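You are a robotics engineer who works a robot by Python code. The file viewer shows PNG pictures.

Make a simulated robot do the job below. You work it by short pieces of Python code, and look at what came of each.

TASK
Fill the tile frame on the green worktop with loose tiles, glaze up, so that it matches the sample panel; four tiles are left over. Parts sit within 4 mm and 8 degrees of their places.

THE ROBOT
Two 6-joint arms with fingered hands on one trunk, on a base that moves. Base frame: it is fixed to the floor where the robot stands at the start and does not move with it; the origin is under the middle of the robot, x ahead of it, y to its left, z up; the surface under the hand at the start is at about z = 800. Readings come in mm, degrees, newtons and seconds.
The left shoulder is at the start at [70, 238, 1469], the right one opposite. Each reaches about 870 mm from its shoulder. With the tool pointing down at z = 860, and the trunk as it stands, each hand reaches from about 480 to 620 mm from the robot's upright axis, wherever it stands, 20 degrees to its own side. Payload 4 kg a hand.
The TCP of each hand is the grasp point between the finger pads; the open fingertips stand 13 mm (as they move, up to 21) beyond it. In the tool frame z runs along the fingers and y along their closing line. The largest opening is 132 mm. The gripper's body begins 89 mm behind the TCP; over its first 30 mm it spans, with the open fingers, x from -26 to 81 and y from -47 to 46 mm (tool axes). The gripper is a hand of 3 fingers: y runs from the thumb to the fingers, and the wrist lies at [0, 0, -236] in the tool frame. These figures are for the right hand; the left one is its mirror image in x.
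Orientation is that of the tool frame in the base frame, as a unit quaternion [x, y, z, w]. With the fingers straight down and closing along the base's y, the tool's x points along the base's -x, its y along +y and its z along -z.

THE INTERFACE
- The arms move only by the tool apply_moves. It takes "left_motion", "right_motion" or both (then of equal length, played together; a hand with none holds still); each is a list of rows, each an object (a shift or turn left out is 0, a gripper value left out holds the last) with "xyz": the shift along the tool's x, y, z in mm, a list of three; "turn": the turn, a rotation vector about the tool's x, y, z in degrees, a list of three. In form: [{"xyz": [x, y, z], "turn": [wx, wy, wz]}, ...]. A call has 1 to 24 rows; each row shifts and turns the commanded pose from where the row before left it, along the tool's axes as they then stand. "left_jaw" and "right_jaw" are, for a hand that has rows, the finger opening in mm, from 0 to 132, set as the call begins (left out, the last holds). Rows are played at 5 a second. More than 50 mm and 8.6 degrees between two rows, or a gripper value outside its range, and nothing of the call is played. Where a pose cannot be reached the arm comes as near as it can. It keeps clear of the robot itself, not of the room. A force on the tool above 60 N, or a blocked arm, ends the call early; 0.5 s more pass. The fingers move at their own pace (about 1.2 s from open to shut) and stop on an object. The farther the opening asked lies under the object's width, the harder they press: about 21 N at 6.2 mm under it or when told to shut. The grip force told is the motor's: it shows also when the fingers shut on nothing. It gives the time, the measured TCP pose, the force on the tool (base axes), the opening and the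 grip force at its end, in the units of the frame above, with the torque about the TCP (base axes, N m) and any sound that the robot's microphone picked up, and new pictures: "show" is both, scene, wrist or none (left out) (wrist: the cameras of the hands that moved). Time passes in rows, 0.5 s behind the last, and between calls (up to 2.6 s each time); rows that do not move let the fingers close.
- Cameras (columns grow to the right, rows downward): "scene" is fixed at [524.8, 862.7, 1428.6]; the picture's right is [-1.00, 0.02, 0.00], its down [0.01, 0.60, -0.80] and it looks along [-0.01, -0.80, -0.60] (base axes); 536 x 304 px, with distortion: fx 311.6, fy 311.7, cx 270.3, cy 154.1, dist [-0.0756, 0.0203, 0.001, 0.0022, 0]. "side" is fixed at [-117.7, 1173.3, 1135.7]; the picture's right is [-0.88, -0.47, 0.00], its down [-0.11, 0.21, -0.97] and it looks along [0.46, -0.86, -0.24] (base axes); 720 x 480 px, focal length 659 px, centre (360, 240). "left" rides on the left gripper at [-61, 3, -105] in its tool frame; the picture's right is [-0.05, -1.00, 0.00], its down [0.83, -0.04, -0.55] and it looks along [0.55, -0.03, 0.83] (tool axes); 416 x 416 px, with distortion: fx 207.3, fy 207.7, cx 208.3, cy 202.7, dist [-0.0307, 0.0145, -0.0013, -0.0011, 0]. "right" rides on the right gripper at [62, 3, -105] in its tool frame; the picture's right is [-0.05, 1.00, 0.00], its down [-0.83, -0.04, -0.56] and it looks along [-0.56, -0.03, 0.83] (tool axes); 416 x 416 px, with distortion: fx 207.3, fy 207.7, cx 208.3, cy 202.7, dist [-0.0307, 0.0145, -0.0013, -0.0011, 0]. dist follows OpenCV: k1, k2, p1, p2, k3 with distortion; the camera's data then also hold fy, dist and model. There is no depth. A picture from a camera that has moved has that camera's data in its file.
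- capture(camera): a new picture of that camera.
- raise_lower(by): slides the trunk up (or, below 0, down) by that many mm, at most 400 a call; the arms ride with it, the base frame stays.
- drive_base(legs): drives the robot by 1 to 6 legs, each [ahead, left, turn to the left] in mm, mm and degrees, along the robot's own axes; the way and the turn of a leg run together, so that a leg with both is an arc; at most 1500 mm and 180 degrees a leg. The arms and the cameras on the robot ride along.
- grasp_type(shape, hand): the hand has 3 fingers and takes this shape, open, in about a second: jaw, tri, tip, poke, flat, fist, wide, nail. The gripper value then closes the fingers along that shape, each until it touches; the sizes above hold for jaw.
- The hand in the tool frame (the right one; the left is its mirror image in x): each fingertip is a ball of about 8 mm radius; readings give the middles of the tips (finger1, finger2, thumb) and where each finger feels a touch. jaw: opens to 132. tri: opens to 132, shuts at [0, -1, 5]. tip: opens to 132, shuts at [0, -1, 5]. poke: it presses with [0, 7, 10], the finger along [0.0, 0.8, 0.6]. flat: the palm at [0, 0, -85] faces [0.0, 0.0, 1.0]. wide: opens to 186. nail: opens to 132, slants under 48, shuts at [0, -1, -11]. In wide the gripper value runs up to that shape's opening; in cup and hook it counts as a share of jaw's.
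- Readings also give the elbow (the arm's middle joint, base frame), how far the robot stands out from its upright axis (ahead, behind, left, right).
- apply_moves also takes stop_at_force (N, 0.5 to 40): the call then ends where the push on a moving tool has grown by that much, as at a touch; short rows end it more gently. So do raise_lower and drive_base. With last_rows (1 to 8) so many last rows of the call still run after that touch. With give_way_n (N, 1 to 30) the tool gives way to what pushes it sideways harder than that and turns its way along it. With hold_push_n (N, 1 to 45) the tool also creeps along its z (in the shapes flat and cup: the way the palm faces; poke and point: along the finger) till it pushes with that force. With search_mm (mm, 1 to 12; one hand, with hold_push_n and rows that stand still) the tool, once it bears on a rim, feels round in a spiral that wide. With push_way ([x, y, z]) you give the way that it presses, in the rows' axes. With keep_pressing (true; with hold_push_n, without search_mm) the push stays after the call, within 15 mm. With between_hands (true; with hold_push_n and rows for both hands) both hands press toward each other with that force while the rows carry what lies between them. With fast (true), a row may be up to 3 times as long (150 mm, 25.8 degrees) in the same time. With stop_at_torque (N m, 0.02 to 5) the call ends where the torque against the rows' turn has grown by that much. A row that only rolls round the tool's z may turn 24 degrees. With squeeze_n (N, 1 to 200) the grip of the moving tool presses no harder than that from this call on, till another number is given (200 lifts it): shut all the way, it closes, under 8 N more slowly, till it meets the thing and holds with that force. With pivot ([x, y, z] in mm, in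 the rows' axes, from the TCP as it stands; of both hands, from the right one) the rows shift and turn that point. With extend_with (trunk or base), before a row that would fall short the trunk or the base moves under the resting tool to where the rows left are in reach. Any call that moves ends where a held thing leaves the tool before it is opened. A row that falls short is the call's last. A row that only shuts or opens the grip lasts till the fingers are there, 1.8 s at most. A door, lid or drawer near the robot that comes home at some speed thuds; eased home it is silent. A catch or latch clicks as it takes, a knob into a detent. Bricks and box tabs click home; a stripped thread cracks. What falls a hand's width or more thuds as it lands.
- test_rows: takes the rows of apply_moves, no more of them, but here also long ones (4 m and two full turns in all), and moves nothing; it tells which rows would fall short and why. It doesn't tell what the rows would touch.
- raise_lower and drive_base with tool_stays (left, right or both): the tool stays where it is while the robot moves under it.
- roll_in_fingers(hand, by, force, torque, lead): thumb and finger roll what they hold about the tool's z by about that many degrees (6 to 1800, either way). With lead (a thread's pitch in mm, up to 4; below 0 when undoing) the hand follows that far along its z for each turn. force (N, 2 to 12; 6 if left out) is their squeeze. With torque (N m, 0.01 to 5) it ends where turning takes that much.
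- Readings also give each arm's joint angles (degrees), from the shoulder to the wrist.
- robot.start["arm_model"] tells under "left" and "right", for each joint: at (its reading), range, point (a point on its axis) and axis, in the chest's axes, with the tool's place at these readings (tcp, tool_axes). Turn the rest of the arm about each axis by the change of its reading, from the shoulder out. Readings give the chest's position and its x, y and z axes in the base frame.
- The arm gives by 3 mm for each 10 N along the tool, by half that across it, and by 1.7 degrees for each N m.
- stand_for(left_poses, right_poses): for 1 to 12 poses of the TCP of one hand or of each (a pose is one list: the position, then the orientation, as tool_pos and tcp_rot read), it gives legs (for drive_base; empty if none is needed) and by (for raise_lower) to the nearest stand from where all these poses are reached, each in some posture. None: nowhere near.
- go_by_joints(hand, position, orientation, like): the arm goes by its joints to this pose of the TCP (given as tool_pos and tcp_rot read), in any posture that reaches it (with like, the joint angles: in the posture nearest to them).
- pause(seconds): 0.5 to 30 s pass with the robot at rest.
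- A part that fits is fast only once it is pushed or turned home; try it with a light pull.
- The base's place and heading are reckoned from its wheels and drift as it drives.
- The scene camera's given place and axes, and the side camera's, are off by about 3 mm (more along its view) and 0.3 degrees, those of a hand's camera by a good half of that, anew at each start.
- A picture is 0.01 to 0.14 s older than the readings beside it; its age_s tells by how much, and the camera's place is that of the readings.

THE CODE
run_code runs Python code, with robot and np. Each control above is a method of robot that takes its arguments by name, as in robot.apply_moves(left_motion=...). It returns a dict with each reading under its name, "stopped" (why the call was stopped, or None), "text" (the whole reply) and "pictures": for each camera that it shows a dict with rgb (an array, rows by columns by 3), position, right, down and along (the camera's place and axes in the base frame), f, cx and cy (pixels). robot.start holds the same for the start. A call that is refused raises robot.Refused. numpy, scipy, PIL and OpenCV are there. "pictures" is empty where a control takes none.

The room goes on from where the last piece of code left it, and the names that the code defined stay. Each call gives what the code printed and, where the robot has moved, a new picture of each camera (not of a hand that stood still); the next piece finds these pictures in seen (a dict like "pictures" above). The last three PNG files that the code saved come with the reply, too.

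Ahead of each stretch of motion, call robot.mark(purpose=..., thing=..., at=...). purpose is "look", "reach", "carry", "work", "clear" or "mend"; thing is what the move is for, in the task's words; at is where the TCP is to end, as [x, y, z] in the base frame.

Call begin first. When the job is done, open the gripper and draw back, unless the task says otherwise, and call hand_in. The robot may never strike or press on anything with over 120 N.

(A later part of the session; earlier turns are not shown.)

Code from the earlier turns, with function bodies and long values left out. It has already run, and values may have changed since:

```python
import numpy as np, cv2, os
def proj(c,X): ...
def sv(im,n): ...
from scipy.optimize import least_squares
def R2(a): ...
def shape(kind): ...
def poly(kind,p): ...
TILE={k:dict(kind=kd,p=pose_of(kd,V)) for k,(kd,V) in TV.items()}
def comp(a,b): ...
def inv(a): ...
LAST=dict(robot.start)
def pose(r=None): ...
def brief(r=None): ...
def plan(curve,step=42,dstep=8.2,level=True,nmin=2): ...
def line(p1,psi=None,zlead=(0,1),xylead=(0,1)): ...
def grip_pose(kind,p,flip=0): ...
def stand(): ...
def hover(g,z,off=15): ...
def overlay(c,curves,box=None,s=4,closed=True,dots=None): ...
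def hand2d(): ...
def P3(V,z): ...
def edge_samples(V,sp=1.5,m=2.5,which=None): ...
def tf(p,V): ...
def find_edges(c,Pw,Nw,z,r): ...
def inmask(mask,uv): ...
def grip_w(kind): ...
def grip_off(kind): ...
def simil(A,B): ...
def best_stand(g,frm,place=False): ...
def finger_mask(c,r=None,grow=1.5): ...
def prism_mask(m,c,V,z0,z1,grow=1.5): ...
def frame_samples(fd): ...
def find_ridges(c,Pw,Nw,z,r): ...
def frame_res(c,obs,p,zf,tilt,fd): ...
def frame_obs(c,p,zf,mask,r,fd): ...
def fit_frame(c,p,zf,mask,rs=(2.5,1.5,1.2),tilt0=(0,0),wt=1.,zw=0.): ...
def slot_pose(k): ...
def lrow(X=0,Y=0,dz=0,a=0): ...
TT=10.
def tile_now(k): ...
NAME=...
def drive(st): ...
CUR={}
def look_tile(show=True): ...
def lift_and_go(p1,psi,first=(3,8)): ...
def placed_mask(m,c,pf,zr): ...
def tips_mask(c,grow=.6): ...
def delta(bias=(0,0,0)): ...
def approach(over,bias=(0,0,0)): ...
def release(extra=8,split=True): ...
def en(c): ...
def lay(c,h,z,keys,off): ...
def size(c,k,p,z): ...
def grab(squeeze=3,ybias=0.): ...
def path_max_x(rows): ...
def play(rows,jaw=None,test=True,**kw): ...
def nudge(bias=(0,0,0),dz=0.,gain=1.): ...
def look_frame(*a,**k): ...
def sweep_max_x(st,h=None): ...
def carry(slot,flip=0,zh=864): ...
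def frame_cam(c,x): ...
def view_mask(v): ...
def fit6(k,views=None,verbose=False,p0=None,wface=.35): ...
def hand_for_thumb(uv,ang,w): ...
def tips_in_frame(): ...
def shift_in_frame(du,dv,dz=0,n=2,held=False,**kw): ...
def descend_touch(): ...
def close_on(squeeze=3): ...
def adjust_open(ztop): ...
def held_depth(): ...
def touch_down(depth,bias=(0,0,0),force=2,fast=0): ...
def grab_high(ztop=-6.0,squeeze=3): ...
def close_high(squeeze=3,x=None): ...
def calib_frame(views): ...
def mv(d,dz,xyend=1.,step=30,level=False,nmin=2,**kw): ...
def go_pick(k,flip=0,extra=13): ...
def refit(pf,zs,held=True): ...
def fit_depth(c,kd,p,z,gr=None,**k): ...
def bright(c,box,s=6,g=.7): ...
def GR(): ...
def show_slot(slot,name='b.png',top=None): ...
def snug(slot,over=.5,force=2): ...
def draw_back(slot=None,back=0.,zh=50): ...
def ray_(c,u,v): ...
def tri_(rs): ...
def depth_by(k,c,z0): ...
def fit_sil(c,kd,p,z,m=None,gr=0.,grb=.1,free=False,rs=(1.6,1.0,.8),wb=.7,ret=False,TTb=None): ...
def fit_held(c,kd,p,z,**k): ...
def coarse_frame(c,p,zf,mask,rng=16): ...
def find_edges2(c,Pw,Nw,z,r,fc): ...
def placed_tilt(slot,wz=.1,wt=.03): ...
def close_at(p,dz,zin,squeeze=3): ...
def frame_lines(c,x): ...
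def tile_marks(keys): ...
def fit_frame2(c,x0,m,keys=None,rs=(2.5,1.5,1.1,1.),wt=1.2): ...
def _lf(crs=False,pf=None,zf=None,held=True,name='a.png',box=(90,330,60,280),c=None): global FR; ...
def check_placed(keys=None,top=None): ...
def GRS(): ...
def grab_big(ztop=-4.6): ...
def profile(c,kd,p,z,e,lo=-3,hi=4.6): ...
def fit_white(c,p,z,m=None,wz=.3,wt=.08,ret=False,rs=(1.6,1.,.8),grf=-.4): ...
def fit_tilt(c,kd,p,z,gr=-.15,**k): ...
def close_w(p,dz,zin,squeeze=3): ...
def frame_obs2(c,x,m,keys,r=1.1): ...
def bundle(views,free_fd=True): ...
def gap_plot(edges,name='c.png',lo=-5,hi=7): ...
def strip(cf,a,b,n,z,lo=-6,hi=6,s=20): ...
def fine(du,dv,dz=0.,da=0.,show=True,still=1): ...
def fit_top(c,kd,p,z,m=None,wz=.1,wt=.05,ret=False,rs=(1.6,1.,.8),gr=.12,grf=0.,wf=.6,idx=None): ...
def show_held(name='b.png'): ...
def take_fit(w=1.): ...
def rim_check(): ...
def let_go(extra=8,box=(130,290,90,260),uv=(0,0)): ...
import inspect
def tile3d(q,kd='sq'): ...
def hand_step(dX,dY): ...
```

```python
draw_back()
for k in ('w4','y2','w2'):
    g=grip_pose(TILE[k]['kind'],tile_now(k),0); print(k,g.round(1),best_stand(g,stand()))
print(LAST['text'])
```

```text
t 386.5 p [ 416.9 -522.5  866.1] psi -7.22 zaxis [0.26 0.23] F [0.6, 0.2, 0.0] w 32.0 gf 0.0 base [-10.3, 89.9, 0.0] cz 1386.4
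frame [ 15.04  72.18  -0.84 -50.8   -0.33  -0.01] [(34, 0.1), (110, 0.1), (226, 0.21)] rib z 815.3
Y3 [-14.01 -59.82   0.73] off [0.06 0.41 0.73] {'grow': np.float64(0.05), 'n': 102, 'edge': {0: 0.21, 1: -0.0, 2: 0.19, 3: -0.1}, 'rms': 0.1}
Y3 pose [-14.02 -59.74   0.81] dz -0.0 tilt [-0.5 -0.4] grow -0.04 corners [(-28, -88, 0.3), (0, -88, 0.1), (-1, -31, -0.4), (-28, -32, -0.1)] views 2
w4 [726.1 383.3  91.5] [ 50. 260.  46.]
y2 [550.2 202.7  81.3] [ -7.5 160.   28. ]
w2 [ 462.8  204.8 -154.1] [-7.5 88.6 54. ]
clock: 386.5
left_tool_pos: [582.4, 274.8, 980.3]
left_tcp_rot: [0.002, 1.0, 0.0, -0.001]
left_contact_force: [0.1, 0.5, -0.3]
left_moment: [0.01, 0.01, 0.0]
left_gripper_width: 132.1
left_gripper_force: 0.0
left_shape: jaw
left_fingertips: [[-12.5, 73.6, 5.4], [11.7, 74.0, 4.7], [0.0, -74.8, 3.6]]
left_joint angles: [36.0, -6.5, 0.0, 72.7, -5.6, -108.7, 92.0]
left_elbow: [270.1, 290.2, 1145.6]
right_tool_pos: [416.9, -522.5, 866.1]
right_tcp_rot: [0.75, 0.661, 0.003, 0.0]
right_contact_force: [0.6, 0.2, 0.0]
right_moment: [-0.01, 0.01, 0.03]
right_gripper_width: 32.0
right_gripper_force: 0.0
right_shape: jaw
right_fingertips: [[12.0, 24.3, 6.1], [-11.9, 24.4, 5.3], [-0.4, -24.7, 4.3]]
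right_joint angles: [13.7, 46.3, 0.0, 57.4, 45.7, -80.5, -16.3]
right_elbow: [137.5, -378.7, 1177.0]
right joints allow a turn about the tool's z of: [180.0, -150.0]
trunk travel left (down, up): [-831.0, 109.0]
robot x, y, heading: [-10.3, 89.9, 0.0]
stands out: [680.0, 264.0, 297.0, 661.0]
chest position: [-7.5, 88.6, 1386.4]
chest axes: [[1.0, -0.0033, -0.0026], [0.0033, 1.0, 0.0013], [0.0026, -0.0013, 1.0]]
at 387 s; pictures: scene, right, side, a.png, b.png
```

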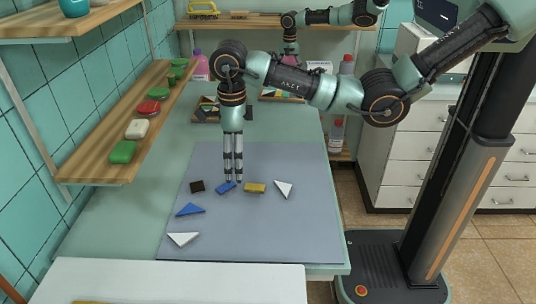

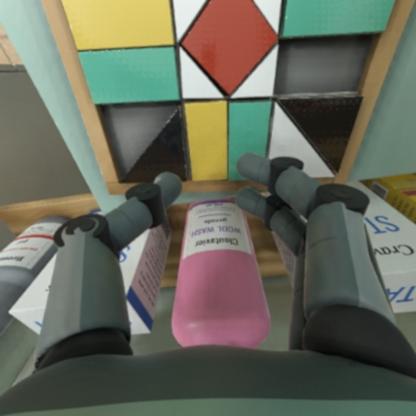

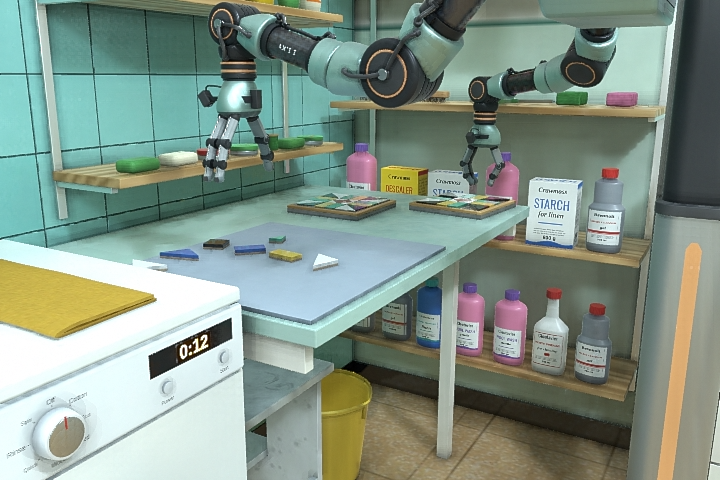

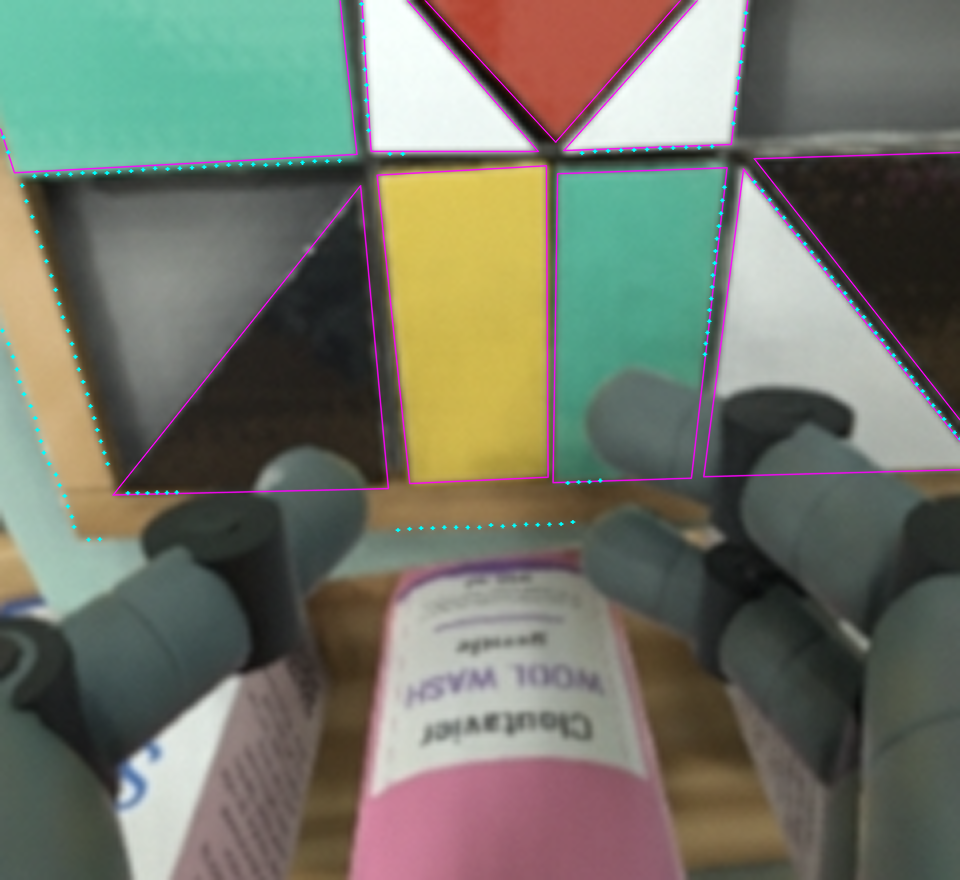

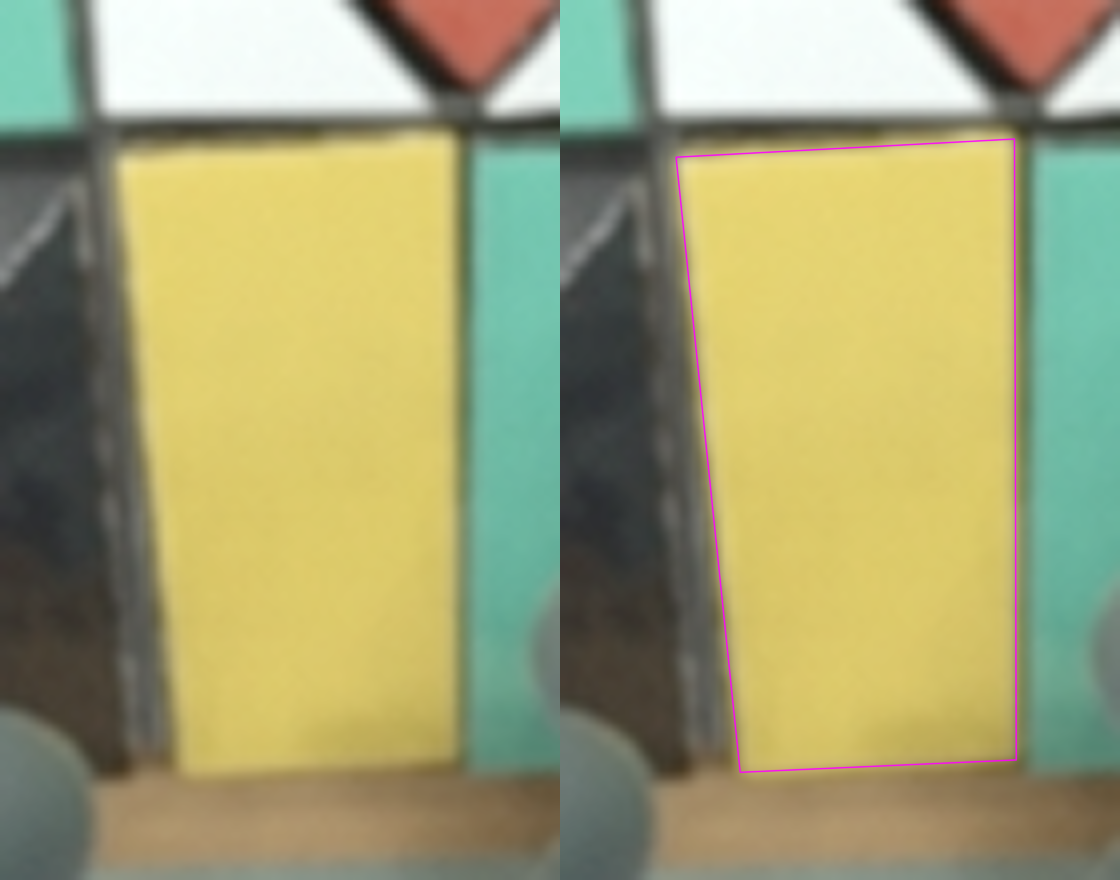

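```python
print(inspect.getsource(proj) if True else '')
def grab(cam):
    r=robot.capture(camera=cam); return r['pictures'][cam] if 'pictures' in r else r
cs,cd,cl=grab('scene'),grab('side'),grab('left')
print({k:v for k,v in cs.items() if k!='rgb'})
def ray_z(c,uv,z):
    K=np.array([[c['f'],0,c['cx']],[0,c.get('fy',c['f']),c['cy']],[0,0,1]]); p=cv2.undistortPoints(np.array([[uv]],float),K,np.array(c.get('dist',[0,0,0,0,0]),float))[0,0]
    d=np.array(c['along'])+p[0]*np.array(c['right'])+p[1]*np.array(c['down']); o=np.array(c['position']); return (o+d*(z-o[2])/d[2]).round()
print('leg',ray_z(cd,(445,456),0),'bucket',ray_z(cd,(345,480),0))
from PIL import Image
Image.fromarray(cs['rgb'][180:304,300:536]).resize((236*5,124*5),Image.BICUBIC).save('a.png')
Image.fromarray(cd['rgb'][280:480,200:720]).resize((520*3,200*3),Image.BICUBIC).save('b.png')
Image.fromarray(cl['rgb']).resize((832,832),Image.BICUBIC).save('c.png')
for z in (200,300): print(z,[ray_z(cs,p,z) for p in ((346,232),(360,226),(395,222),(346,270),(340,295),(460,280))])
```

```text
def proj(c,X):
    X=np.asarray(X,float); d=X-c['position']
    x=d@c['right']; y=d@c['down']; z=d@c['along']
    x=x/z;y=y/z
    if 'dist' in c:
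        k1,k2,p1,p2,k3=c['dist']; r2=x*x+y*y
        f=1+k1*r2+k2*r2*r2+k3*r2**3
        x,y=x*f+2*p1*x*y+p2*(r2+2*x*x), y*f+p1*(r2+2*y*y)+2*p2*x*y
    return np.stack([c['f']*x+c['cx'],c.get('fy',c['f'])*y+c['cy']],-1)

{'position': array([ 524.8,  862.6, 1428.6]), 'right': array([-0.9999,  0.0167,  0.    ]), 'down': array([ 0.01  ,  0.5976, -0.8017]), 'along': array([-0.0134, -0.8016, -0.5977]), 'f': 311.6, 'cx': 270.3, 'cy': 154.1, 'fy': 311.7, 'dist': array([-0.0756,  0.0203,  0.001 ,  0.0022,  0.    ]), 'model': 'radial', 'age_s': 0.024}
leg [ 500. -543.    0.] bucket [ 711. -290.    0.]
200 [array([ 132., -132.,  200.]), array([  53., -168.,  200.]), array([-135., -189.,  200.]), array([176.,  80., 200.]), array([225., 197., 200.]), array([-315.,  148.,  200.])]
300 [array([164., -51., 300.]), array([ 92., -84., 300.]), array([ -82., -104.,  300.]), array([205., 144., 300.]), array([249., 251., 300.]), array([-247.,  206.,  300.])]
at 387 s; pictures: a.png, b.png, c.png
```

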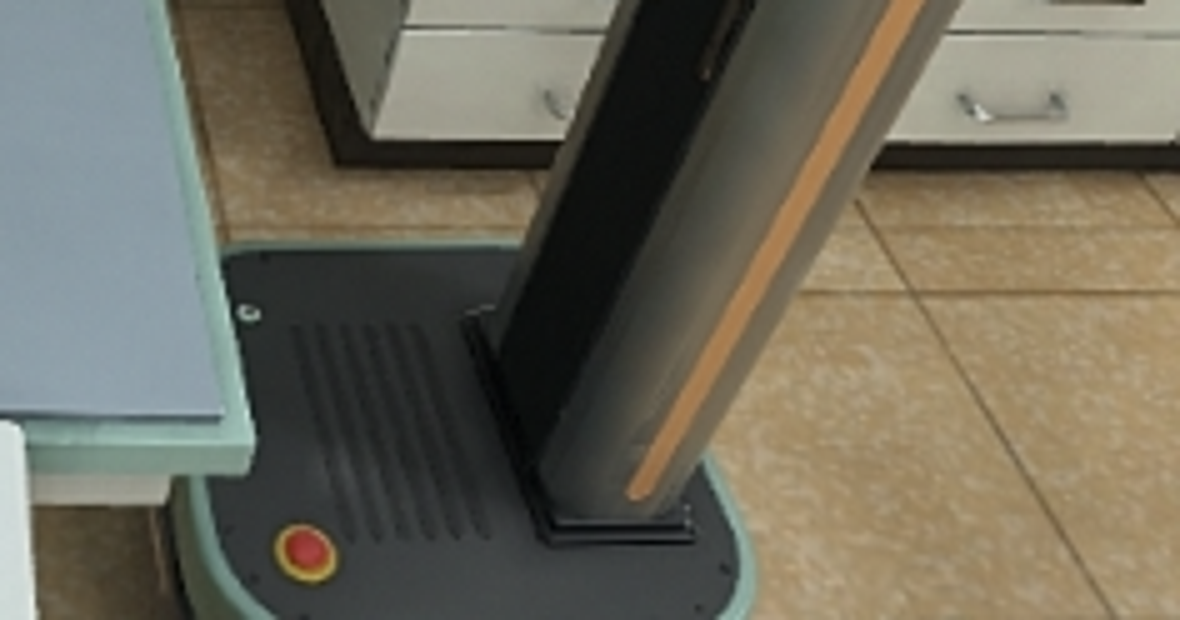

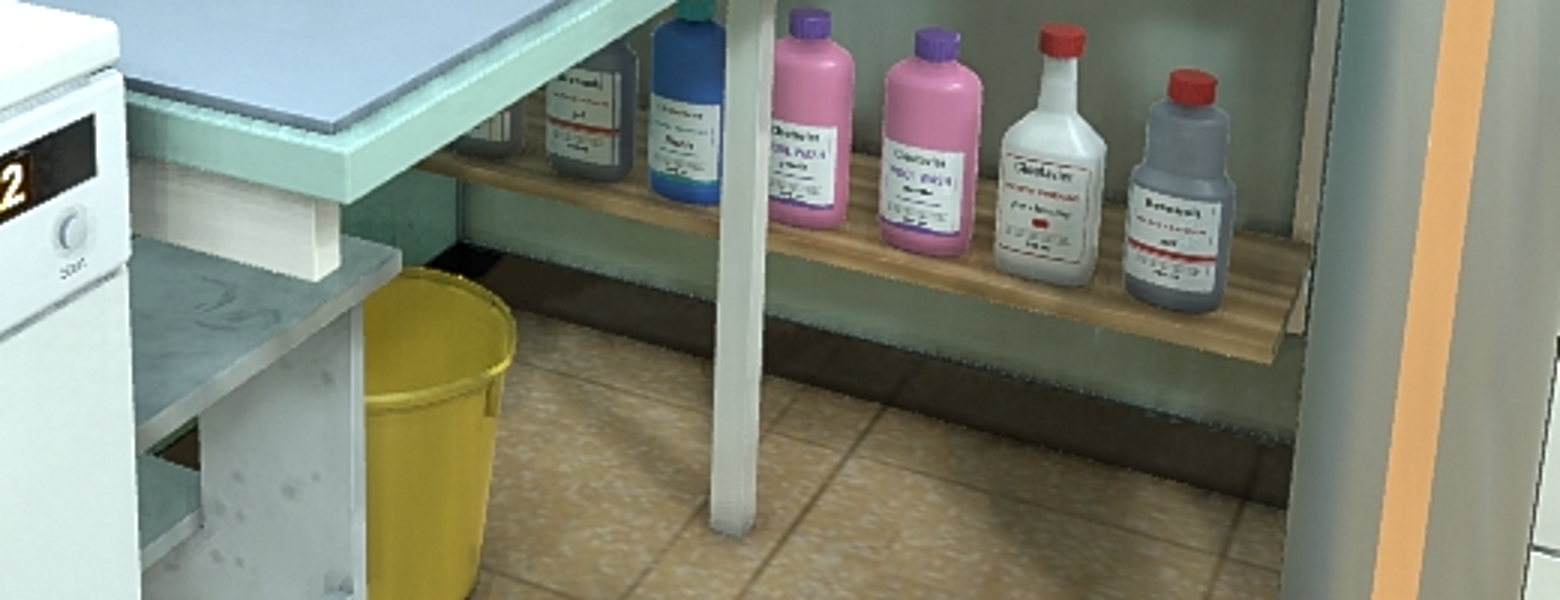

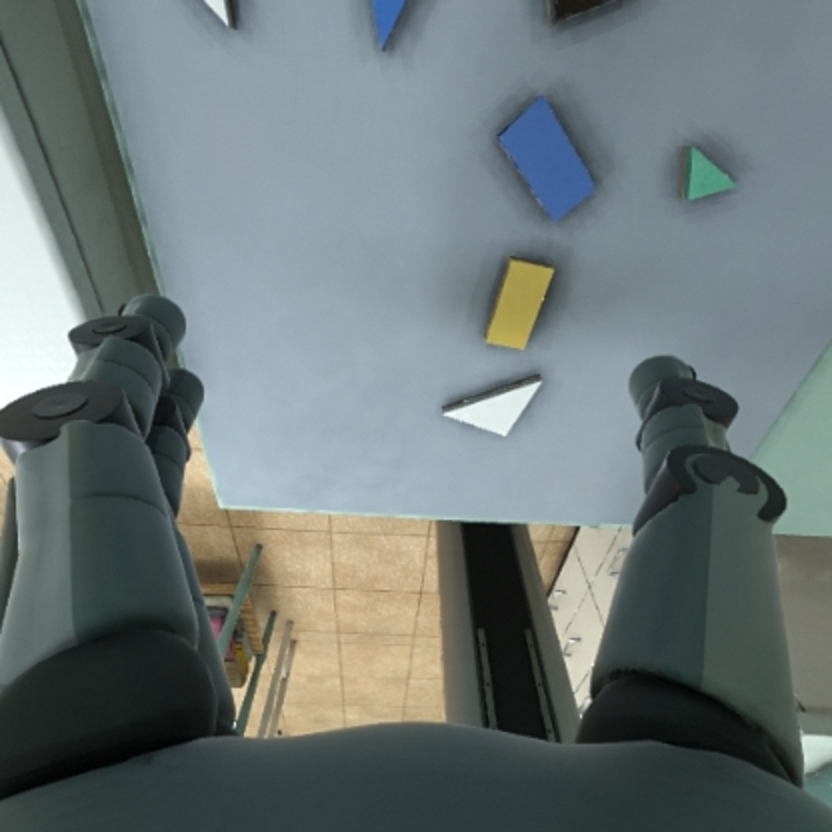

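```python
def go_pick2(k,flip=0,extra=13,st=None):
    kd=TILE[k]['kind']; g=grip_pose(kd,tile_now(k),flip); st=best_stand(g,stand()) if st is None else np.array(st,float); h=hover(g,864,12)
    CUR.clear(); CUR.update(k=k,kd=kd,flip=flip); print('stand',st,'grip',g.round(1))
    hw=comp(stand(),comp(inv(st),(h[0],h[1],g[2]))); rows=plan(line([hw[0],hw[1],864],hw[2])); print(hw.round(1),path_max_x(rows),sweep_max_x(st,hw))
    assert max(path_max_x(rows),sweep_max_x(st,hw))<820
    robot.mark(purpose='reach',thing=NAME[k[0]],at=[round(g[0],1),round(g[1],1),824])
    play(rows,jaw=grip_w(kd)+extra); brief(); drive(st); brief(); print(LAST['stopped']); print('hover miss',(pose()[0]-h).round(1)); look_tile()
go_pick2('w4',0)
```

```text
stand [ 50. 260.  46.] grip [726.1 383.3  91.5]
[ 558.1 -322.4   45.3] 613.1153762080745 804.031847954548
t 388.6 p [ 557.  -321.9  866.1] psi 45.59 zaxis [ 0.02 -0.26] F [0.4, -0.5, 0.6] w 43.7 gf 0.1 base [-10.3, 89.9, 0.0] cz 1385.1
t 391.7 p [735.  376.5 864.2] psi 90.92 zaxis [0.23 0.  ] F [0.6, -0.3, 0.3] w 43.7 gf 0.1 base [46.0, 259.9, 45.4] cz 1385.9
None
hover miss [-3.1 -7.2  0.2]
tile [-0.67 17.4   1.12] expected [4.7 8.7 0.6] {'grow': np.float64(0.11), 'n': 120, 'edge': {0: -0.01, 1: 0.0, 2: -0.01}, 'rms': 0.01}
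at 392 s; pictures: scene, right, left, side, a.png
```

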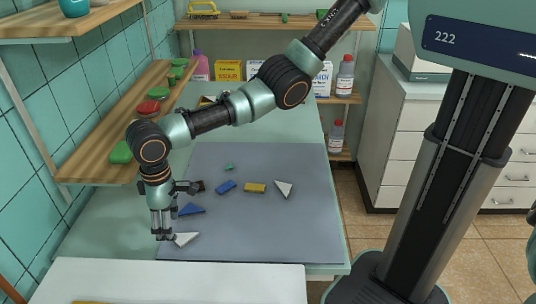

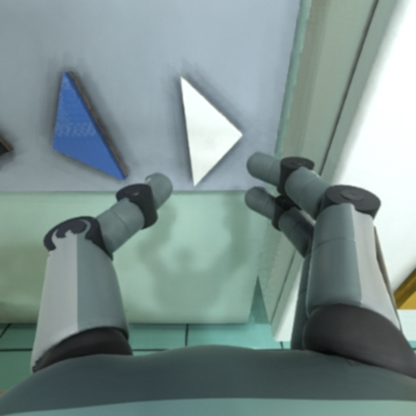

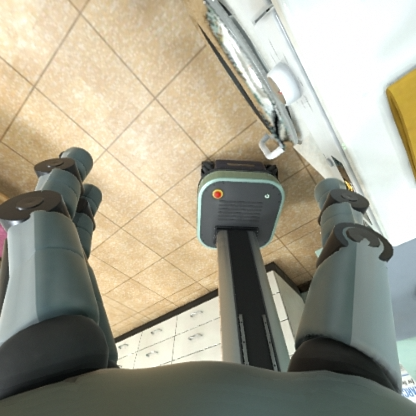

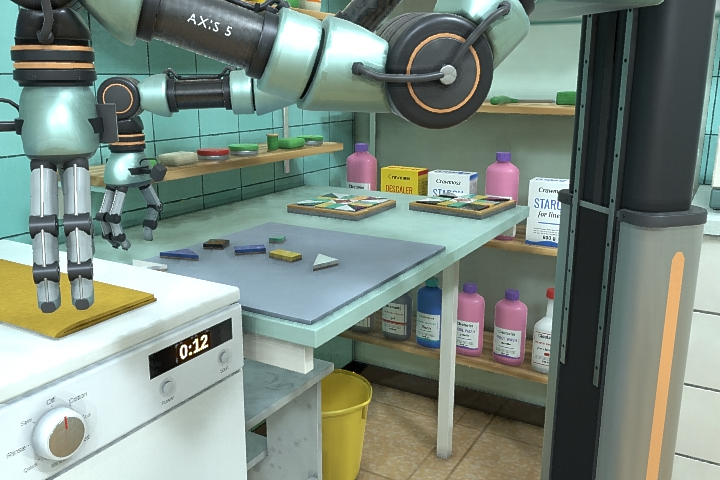

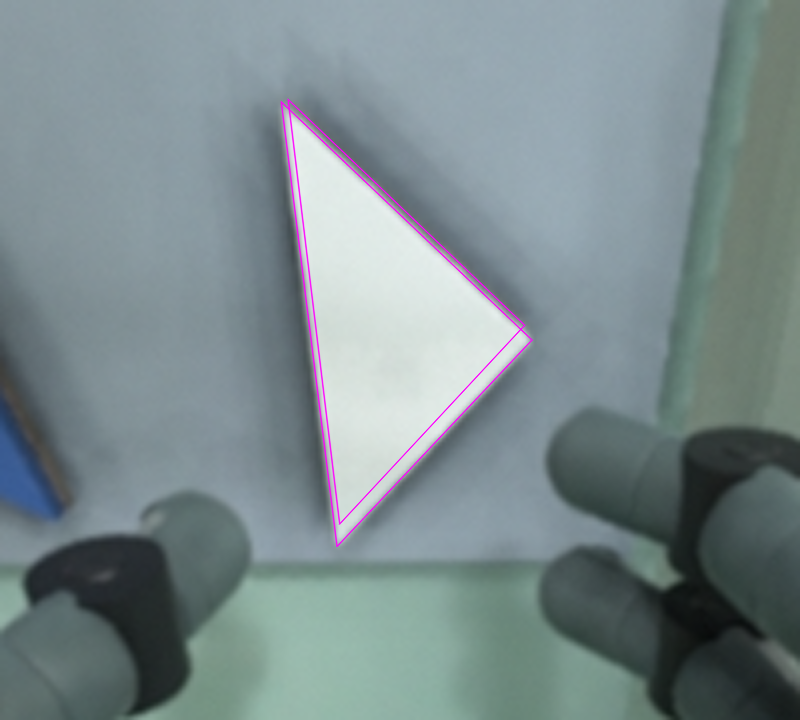

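```python
grab_big(-4.6)
c=CUR['c_open']; xo,info=fit_white(c,CUR['x_open']+[0,1,0,0],-4.6,m=finger_mask(c,grow=.5),wz=.02,wt=.5); print(xo,info, grip_off('big'))
```

```text
t 393.3 p [717.2 377.9 824.8] psi 91.83 zaxis [0. 0.] F [-0.5, -0.3, 0.6] w 43.7 gf 0.1 base [46.0, 259.9, 45.4] cz 1385.8
None
open [-2.26 -1.48  0.12 -6.84] {0: (53, -0.0), 1: (53, 0.0), 2: (76, -0.0)}
[-2.03 -0.18  0.11 -5.28  0.2   0.25] {0: (66, -0.0, 0.07), 1: (66, -0.0, 0.1), 2: (95, -0.0, 0.09)} 2.2732335171139955
at 393 s; pictures: scene, right, side, c.png
```

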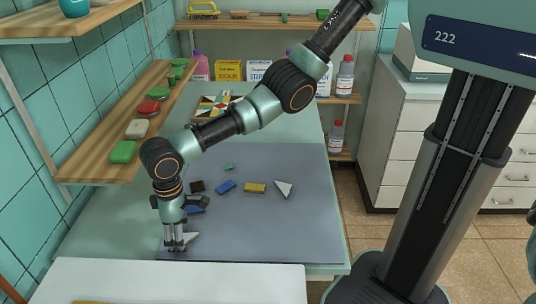

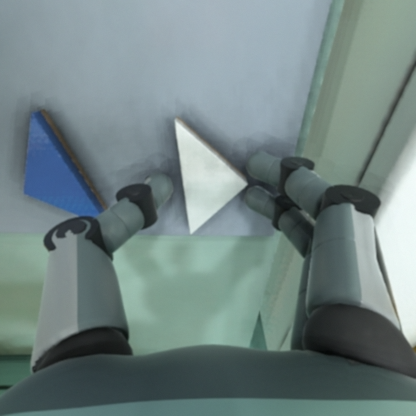

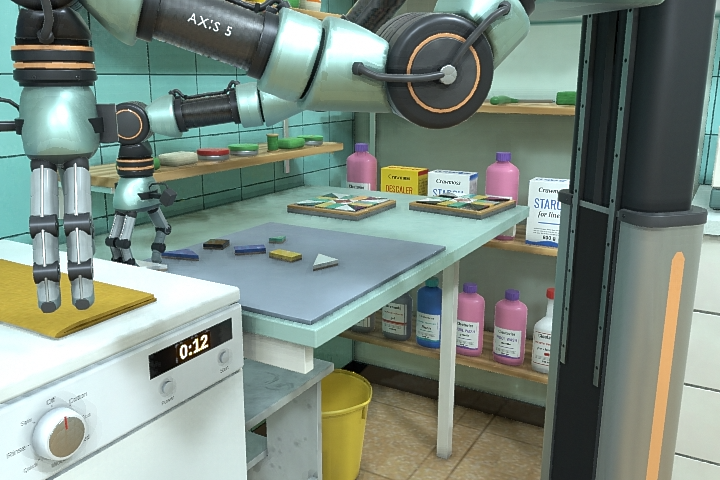

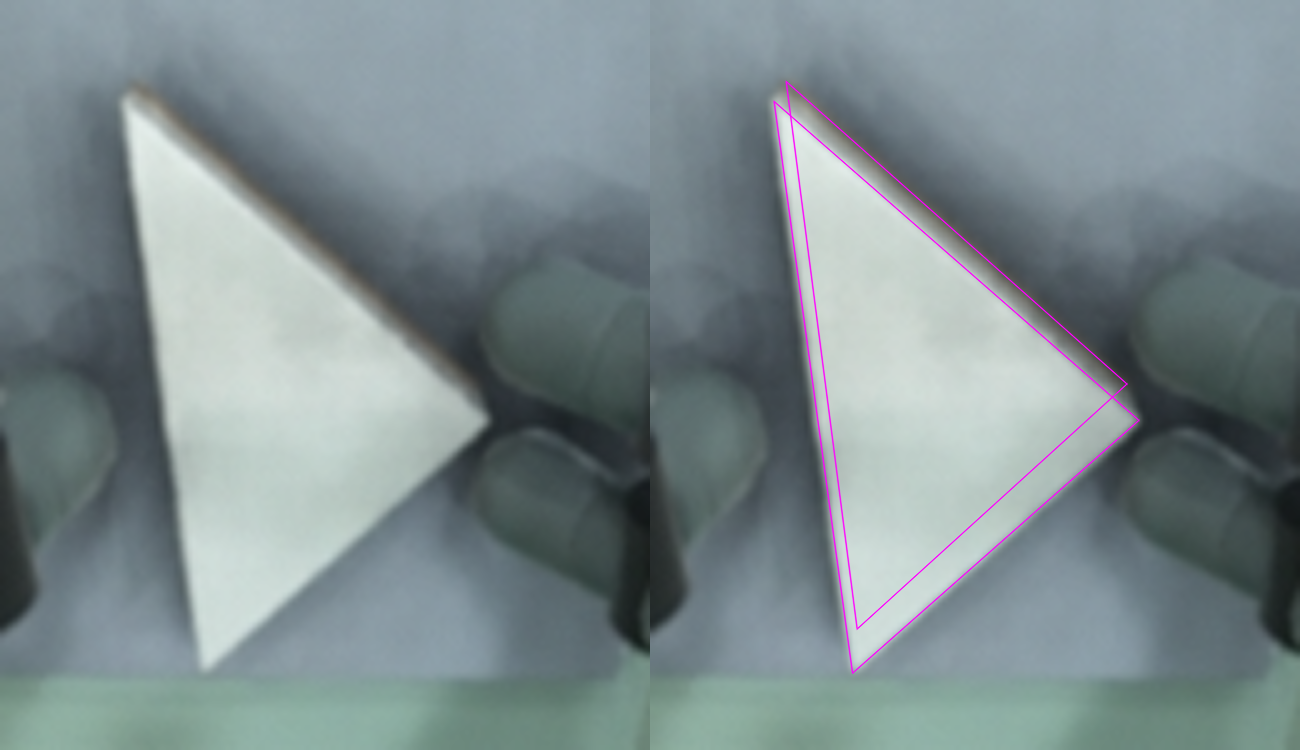

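```python
close_w(np.array([-2.03,-0.2,0.1]),-1.1,-4.3)
```

```text
t 394.6 p [716.9 380.  823.2] psi 91.83 zaxis [-0.11 -0.  ] F [0.1, -0.7, 0.1] w 28.8 gf 3.1 base [46.0, 259.9, 45.4] cz 1385.8
[[11.8, 22.9, 4.5], [-11.1, 23.6, 4.7], [0.1, -21.7, 3.7]] [[7.3, 18.0, 5.2], [-7.1, 19.7, 5.6], [-0.6, -15.3, 2.9]] [0.04, -0.2, 0.17]
shut [-1.    0.48  1.1  -3.34 -0.13 -0.16] {0: (47, 0.0, 0.05), 1: (47, 0.01, 0.07), 2: (74, -0.0, 0.08)}
at 395 s; pictures: scene, right, side
```

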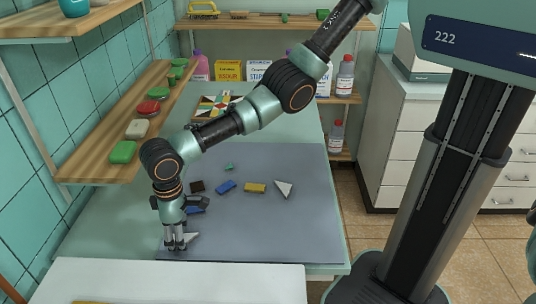

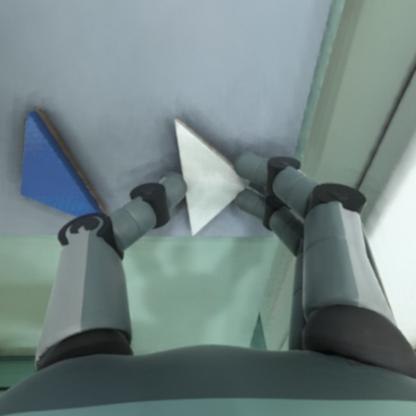

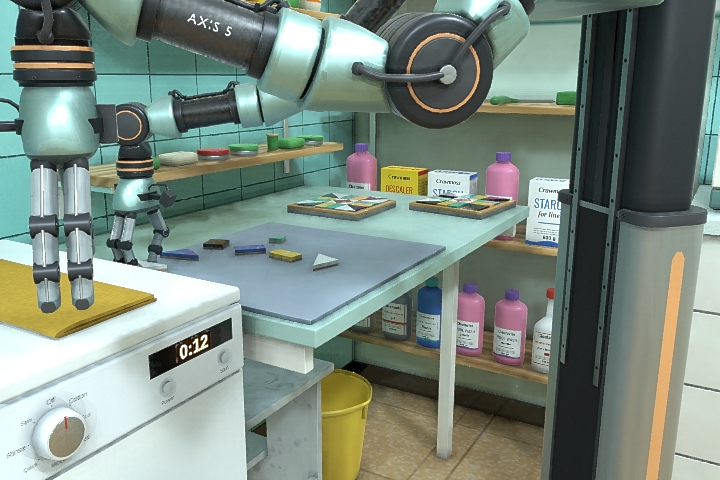

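```python
carry('W1',0)
for nm in ('c_air','c'):
    for wz,wt in ((.03,.5),(.03,.05)):
        print(nm,wz,wt,fit_white(CUR[nm],CUR['inh'],-3.8,wz=wz,wt=wt))
fit6('Y1');fit6('Y3')
```

```text
stand [ 0. 40.  6.] goal [ 401.6 -376.4   35.8] arm first True
t 396.9 p [635.7 189.3 866.8] psi 75.30 zaxis [ 0.1  -0.13] F [0.0, 0.0, 0.3] w 28.3 gf 2.8 base [46.0, 259.9, 45.4] cz 1384.7
[[7.6, 18.2, 4.7], [-7.2, 18.8, 5.5], [0.2, -14.8, 3.4]]
t 399.7 p [ 419.9 -382.   867.1] psi 36.92 zaxis [ 0.1  -0.31] F [0.3, -0.2, -1.4] w 28.3 gf 2.8 base [0.0, 39.7, 6.8] cz 1384.3
coarse shift [1. 2. 0.]
frame [-24.87 -67.47 -44.95 -50.67   0.37  -0.03] [(29, 0.09), (141, 0.1), (283, 0.21)] rib z 816.4
held [-0.53  1.48  1.28] {'grow': np.float64(0.6), 'n': 88, 'edge': {0: -0.01, 1: 0.01, 2: -0.0}, 'rms': 0.09} was [-1.    0.48  1.1 ] | off goal [19.52 -4.87  1.05] bottom over ribs 37.3
held [-0.76  3.41  1.73 -1.43  3.44 -2.76] {0: (47, 0.01, 0.18), 1: (48, 0.01, 0.23), 2: (73, -0.01, 0.18)} -> foot [-0.11  2.82  1.73]
foot off goal [18.5  -2.58  1.68]
c_air 0.03 0.5 (array([-0.22,  4.27,  1.38,  0.52,  0.17,  0.22]), {0: (47, 0.0, 0.14), 1: (45, -0.02, 0.08), 2: (73, 0.01, 0.13)})
c_air 0.03 0.05 (array([-0.26,  4.26,  1.42,  0.46,  0.8 ,  0.07]), {0: (46, 0.0, 0.13), 1: (45, 0.02, 0.14), 2: (74, 0.0, 0.14)})
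c 0.03 0.5 (array([-0.36,  3.83,  1.28,  0.14, -0.12, -0.16]), {0: (47, 0.02, 0.18), 1: (46, 0.01, 0.2), 2: (72, -0.0, 0.16)})
c 0.03 0.05 (array([-0.33,  3.84,  1.23,  0.23, -0.55,  0.04]), {0: (47, 0.0, 0.18), 1: (46, 0.01, 0.2), 2: (72, -0.0, 0.16)})
Y1 pose [14.31 60.35 -1.04] dz 0.1 tilt [-0.9 -0.5] grow 0.02 corners [(0, 32, 0.6), (28, 32, 0.1), (29, 88, -0.3), (1, 89, 0.1)] views 3
Y3 pose [-14.02 -59.8    0.82] dz -0.2 tilt [-0.7 -0.6] grow -0.03 corners [(-28, -88, 0.3), (0, -88, -0.1), (-1, -31, -0.7), (-28, -32, -0.3)] views 3
at 400 s; pictures: scene, right, left, side, a.png, b.png
```

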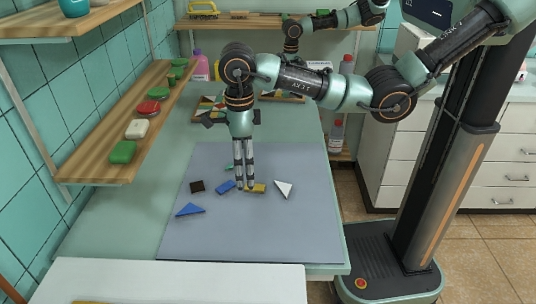

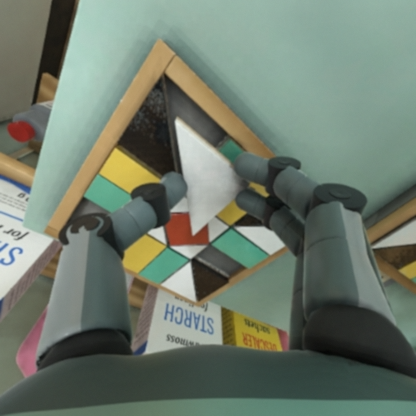

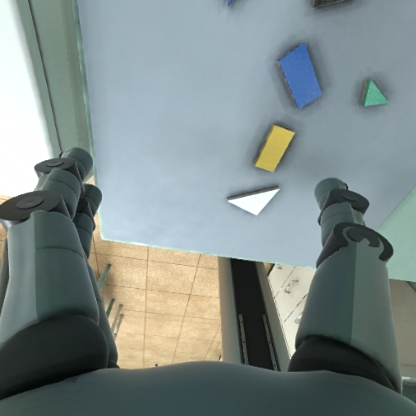

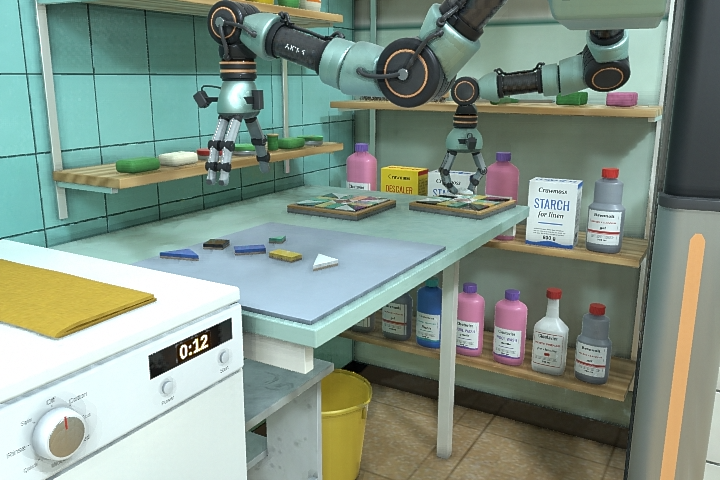

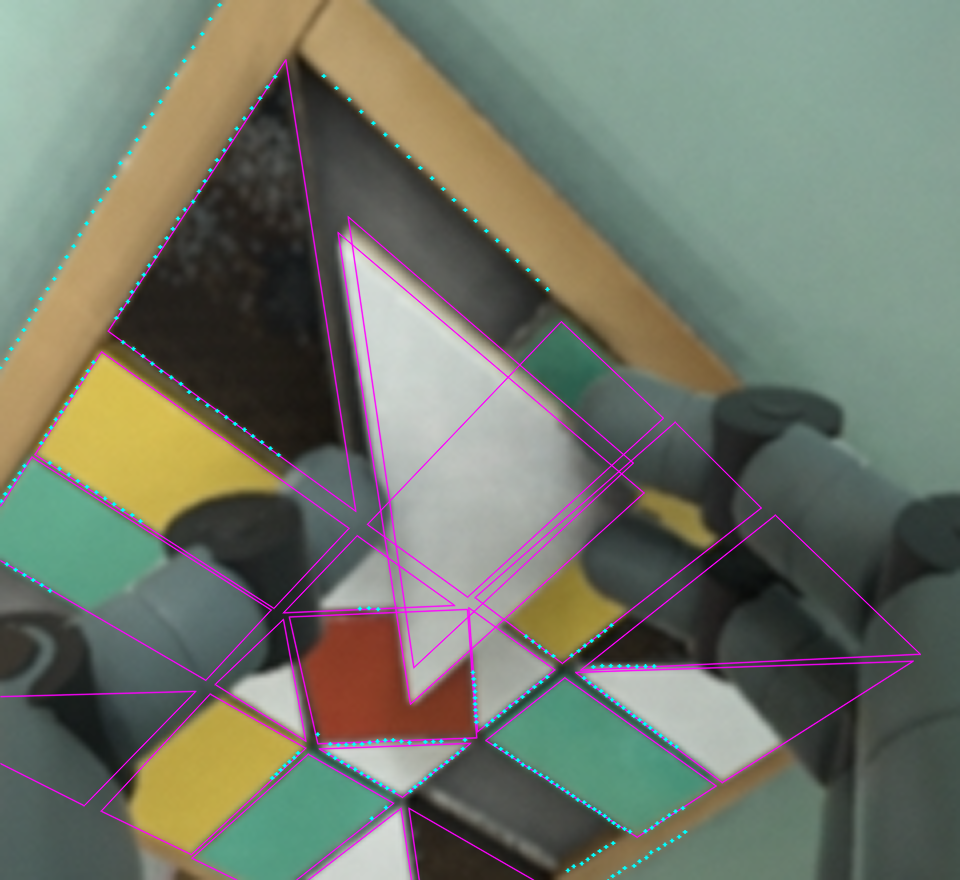

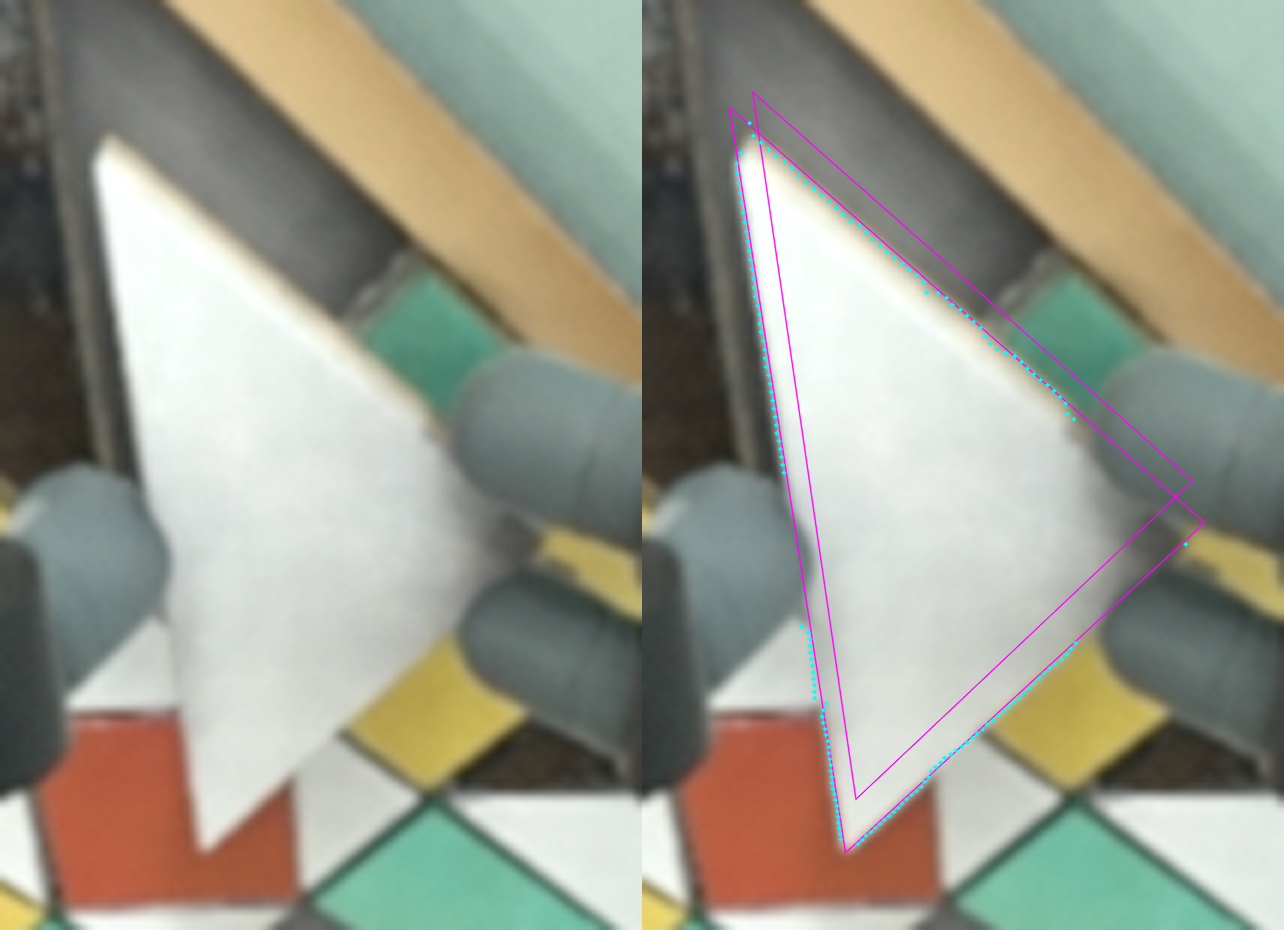

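```python
def fit_sil(c,kd,p,z,wz=.3,wt=.3,gr=.2,grb=0.,rs=(1.5,1.,.8),m=None,ret=False):
    P,N,I=edge_samples(shape(kd),.8,2.5); x=np.r_[p[:3],z,0,0].astype(float); cp=c['position']; m=tips_mask(c) if m is None else m
    for r in rs:
        Nw=N@R2(x[2]).T; Pw=tf(x[:3],P); fc=((cp[:2]-Pw)*Nw).sum(1)>8; g=np.where(fc,grb,gr); dep=np.where(fc,TT,0.)
        t=np.tan(np.radians(x[4:6])); Pw=Pw+g[:,None]*Nw; zz=x[3]+(Pw-x[:2])@t-dep; Pw=Pw+dep[:,None]*t
        d,gq,ok,_=find_edges(c,Pw,Nw,zz,r); ok&=~inmask(m,proj(c,np.c_[Pw,zz]))&(gq>8)
        rr=(np.c_[Pw+d[:,None]*Nw,zz]-cp)[ok]; w=(np.sqrt(np.minimum(gq,30)/30)*np.where(fc,.6,1))[ok]; dk=dep[ok]
        def f(y):
            t=np.tan(np.radians(y[4:6])); n=np.r_[-t,1]; s=((np.r_[y[:2],y[3]]-cp)@n-dk)/(rr@n); Q=(cp+rr*s[:,None])[:,:2]-dk[:,None]*t
            return w*(((Q-tf(y[:3],P[ok]))*(N[ok]@R2(y[2]).T)).sum(1)-g[ok])
        def ff(y): e=f(y); return np.r_[np.sign(e)*.2*np.sqrt(np.log1p((e/.2)**2)),wz*(y[3]-z),wt*y[4:6]]
        x=least_squares(ff,x).x
    e=f(x)/w; info={int(i):(int((I[ok]==i).sum()),round(float(np.median(e[I[ok]==i])),2),round(float(np.std(e[I[ok]==i])),2)) for i in np.unique(I[ok])}
    return (x.round(2),info,proj(c,cp+rr)) if ret else (x.round(2),info)
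ims=[]
for nm in ('c_shut','c_air','c'):
    c=CUR[nm]
    for wz in (.03,30):
        x,info,dots=fit_sil(c,'big',np.array([-.6,.5,1.2]),-3.7,wz=wz,wt=.5,ret=True); print(nm,wz,x,info)
    ims.append(overlay(c,[proj(c,P3(poly('big',x[:3]),zz)) for zz in (x[3],x[3]-TT)],(165,255,110,245),6,dots=dots))
sv(np.hstack(ims),'c.png')
sv(np.hstack([overlay(CUR[nm],[],(165,255,110,245),6) for nm in ('c_shut','c_air','c')]),'b.png')
```

```text
c_shut 0.03 [-1.42 -1.95  1.11 -5.91 -0.18 -0.09] {0: (48, -0.0, 0.05), 1: (45, -0.02, 0.21), 2: (73, -0.0, 0.07)}
c_shut 30 [-1.08 -0.04  1.05 -3.7  -0.31  0.11] {0: (47, -0.0, 0.05), 1: (11, -0.73, 0.06), 2: (73, 0.0, 0.08)}
c_air 0.03 [-1.02 -0.58  1.37 -4.61  0.26  0.35] {0: (47, -0.0, 0.12), 1: (48, 0.0, 0.1), 2: (73, 0.0, 0.12)}
c_air 30 [-0.9  -0.2   1.22 -3.7  -0.5   1.19] {0: (47, -0.01, 0.11), 1: (48, -0.1, 0.11), 2: (73, 0.0, 0.12)}
c 0.03 [-1.14 -0.87  1.3  -4.87 -0.11 -0.09] {0: (48, 0.01, 0.19), 1: (50, -0.0, 0.22), 2: (72, 0.0, 0.15)}
c 30 [-0.97 -0.36  1.11 -3.7  -1.    0.93] {0: (47, -0.1, 0.19), 1: (48, -0.21, 0.14), 2: (72, -0.1, 0.14)}
at 400 s; pictures: c.png, b.png
```

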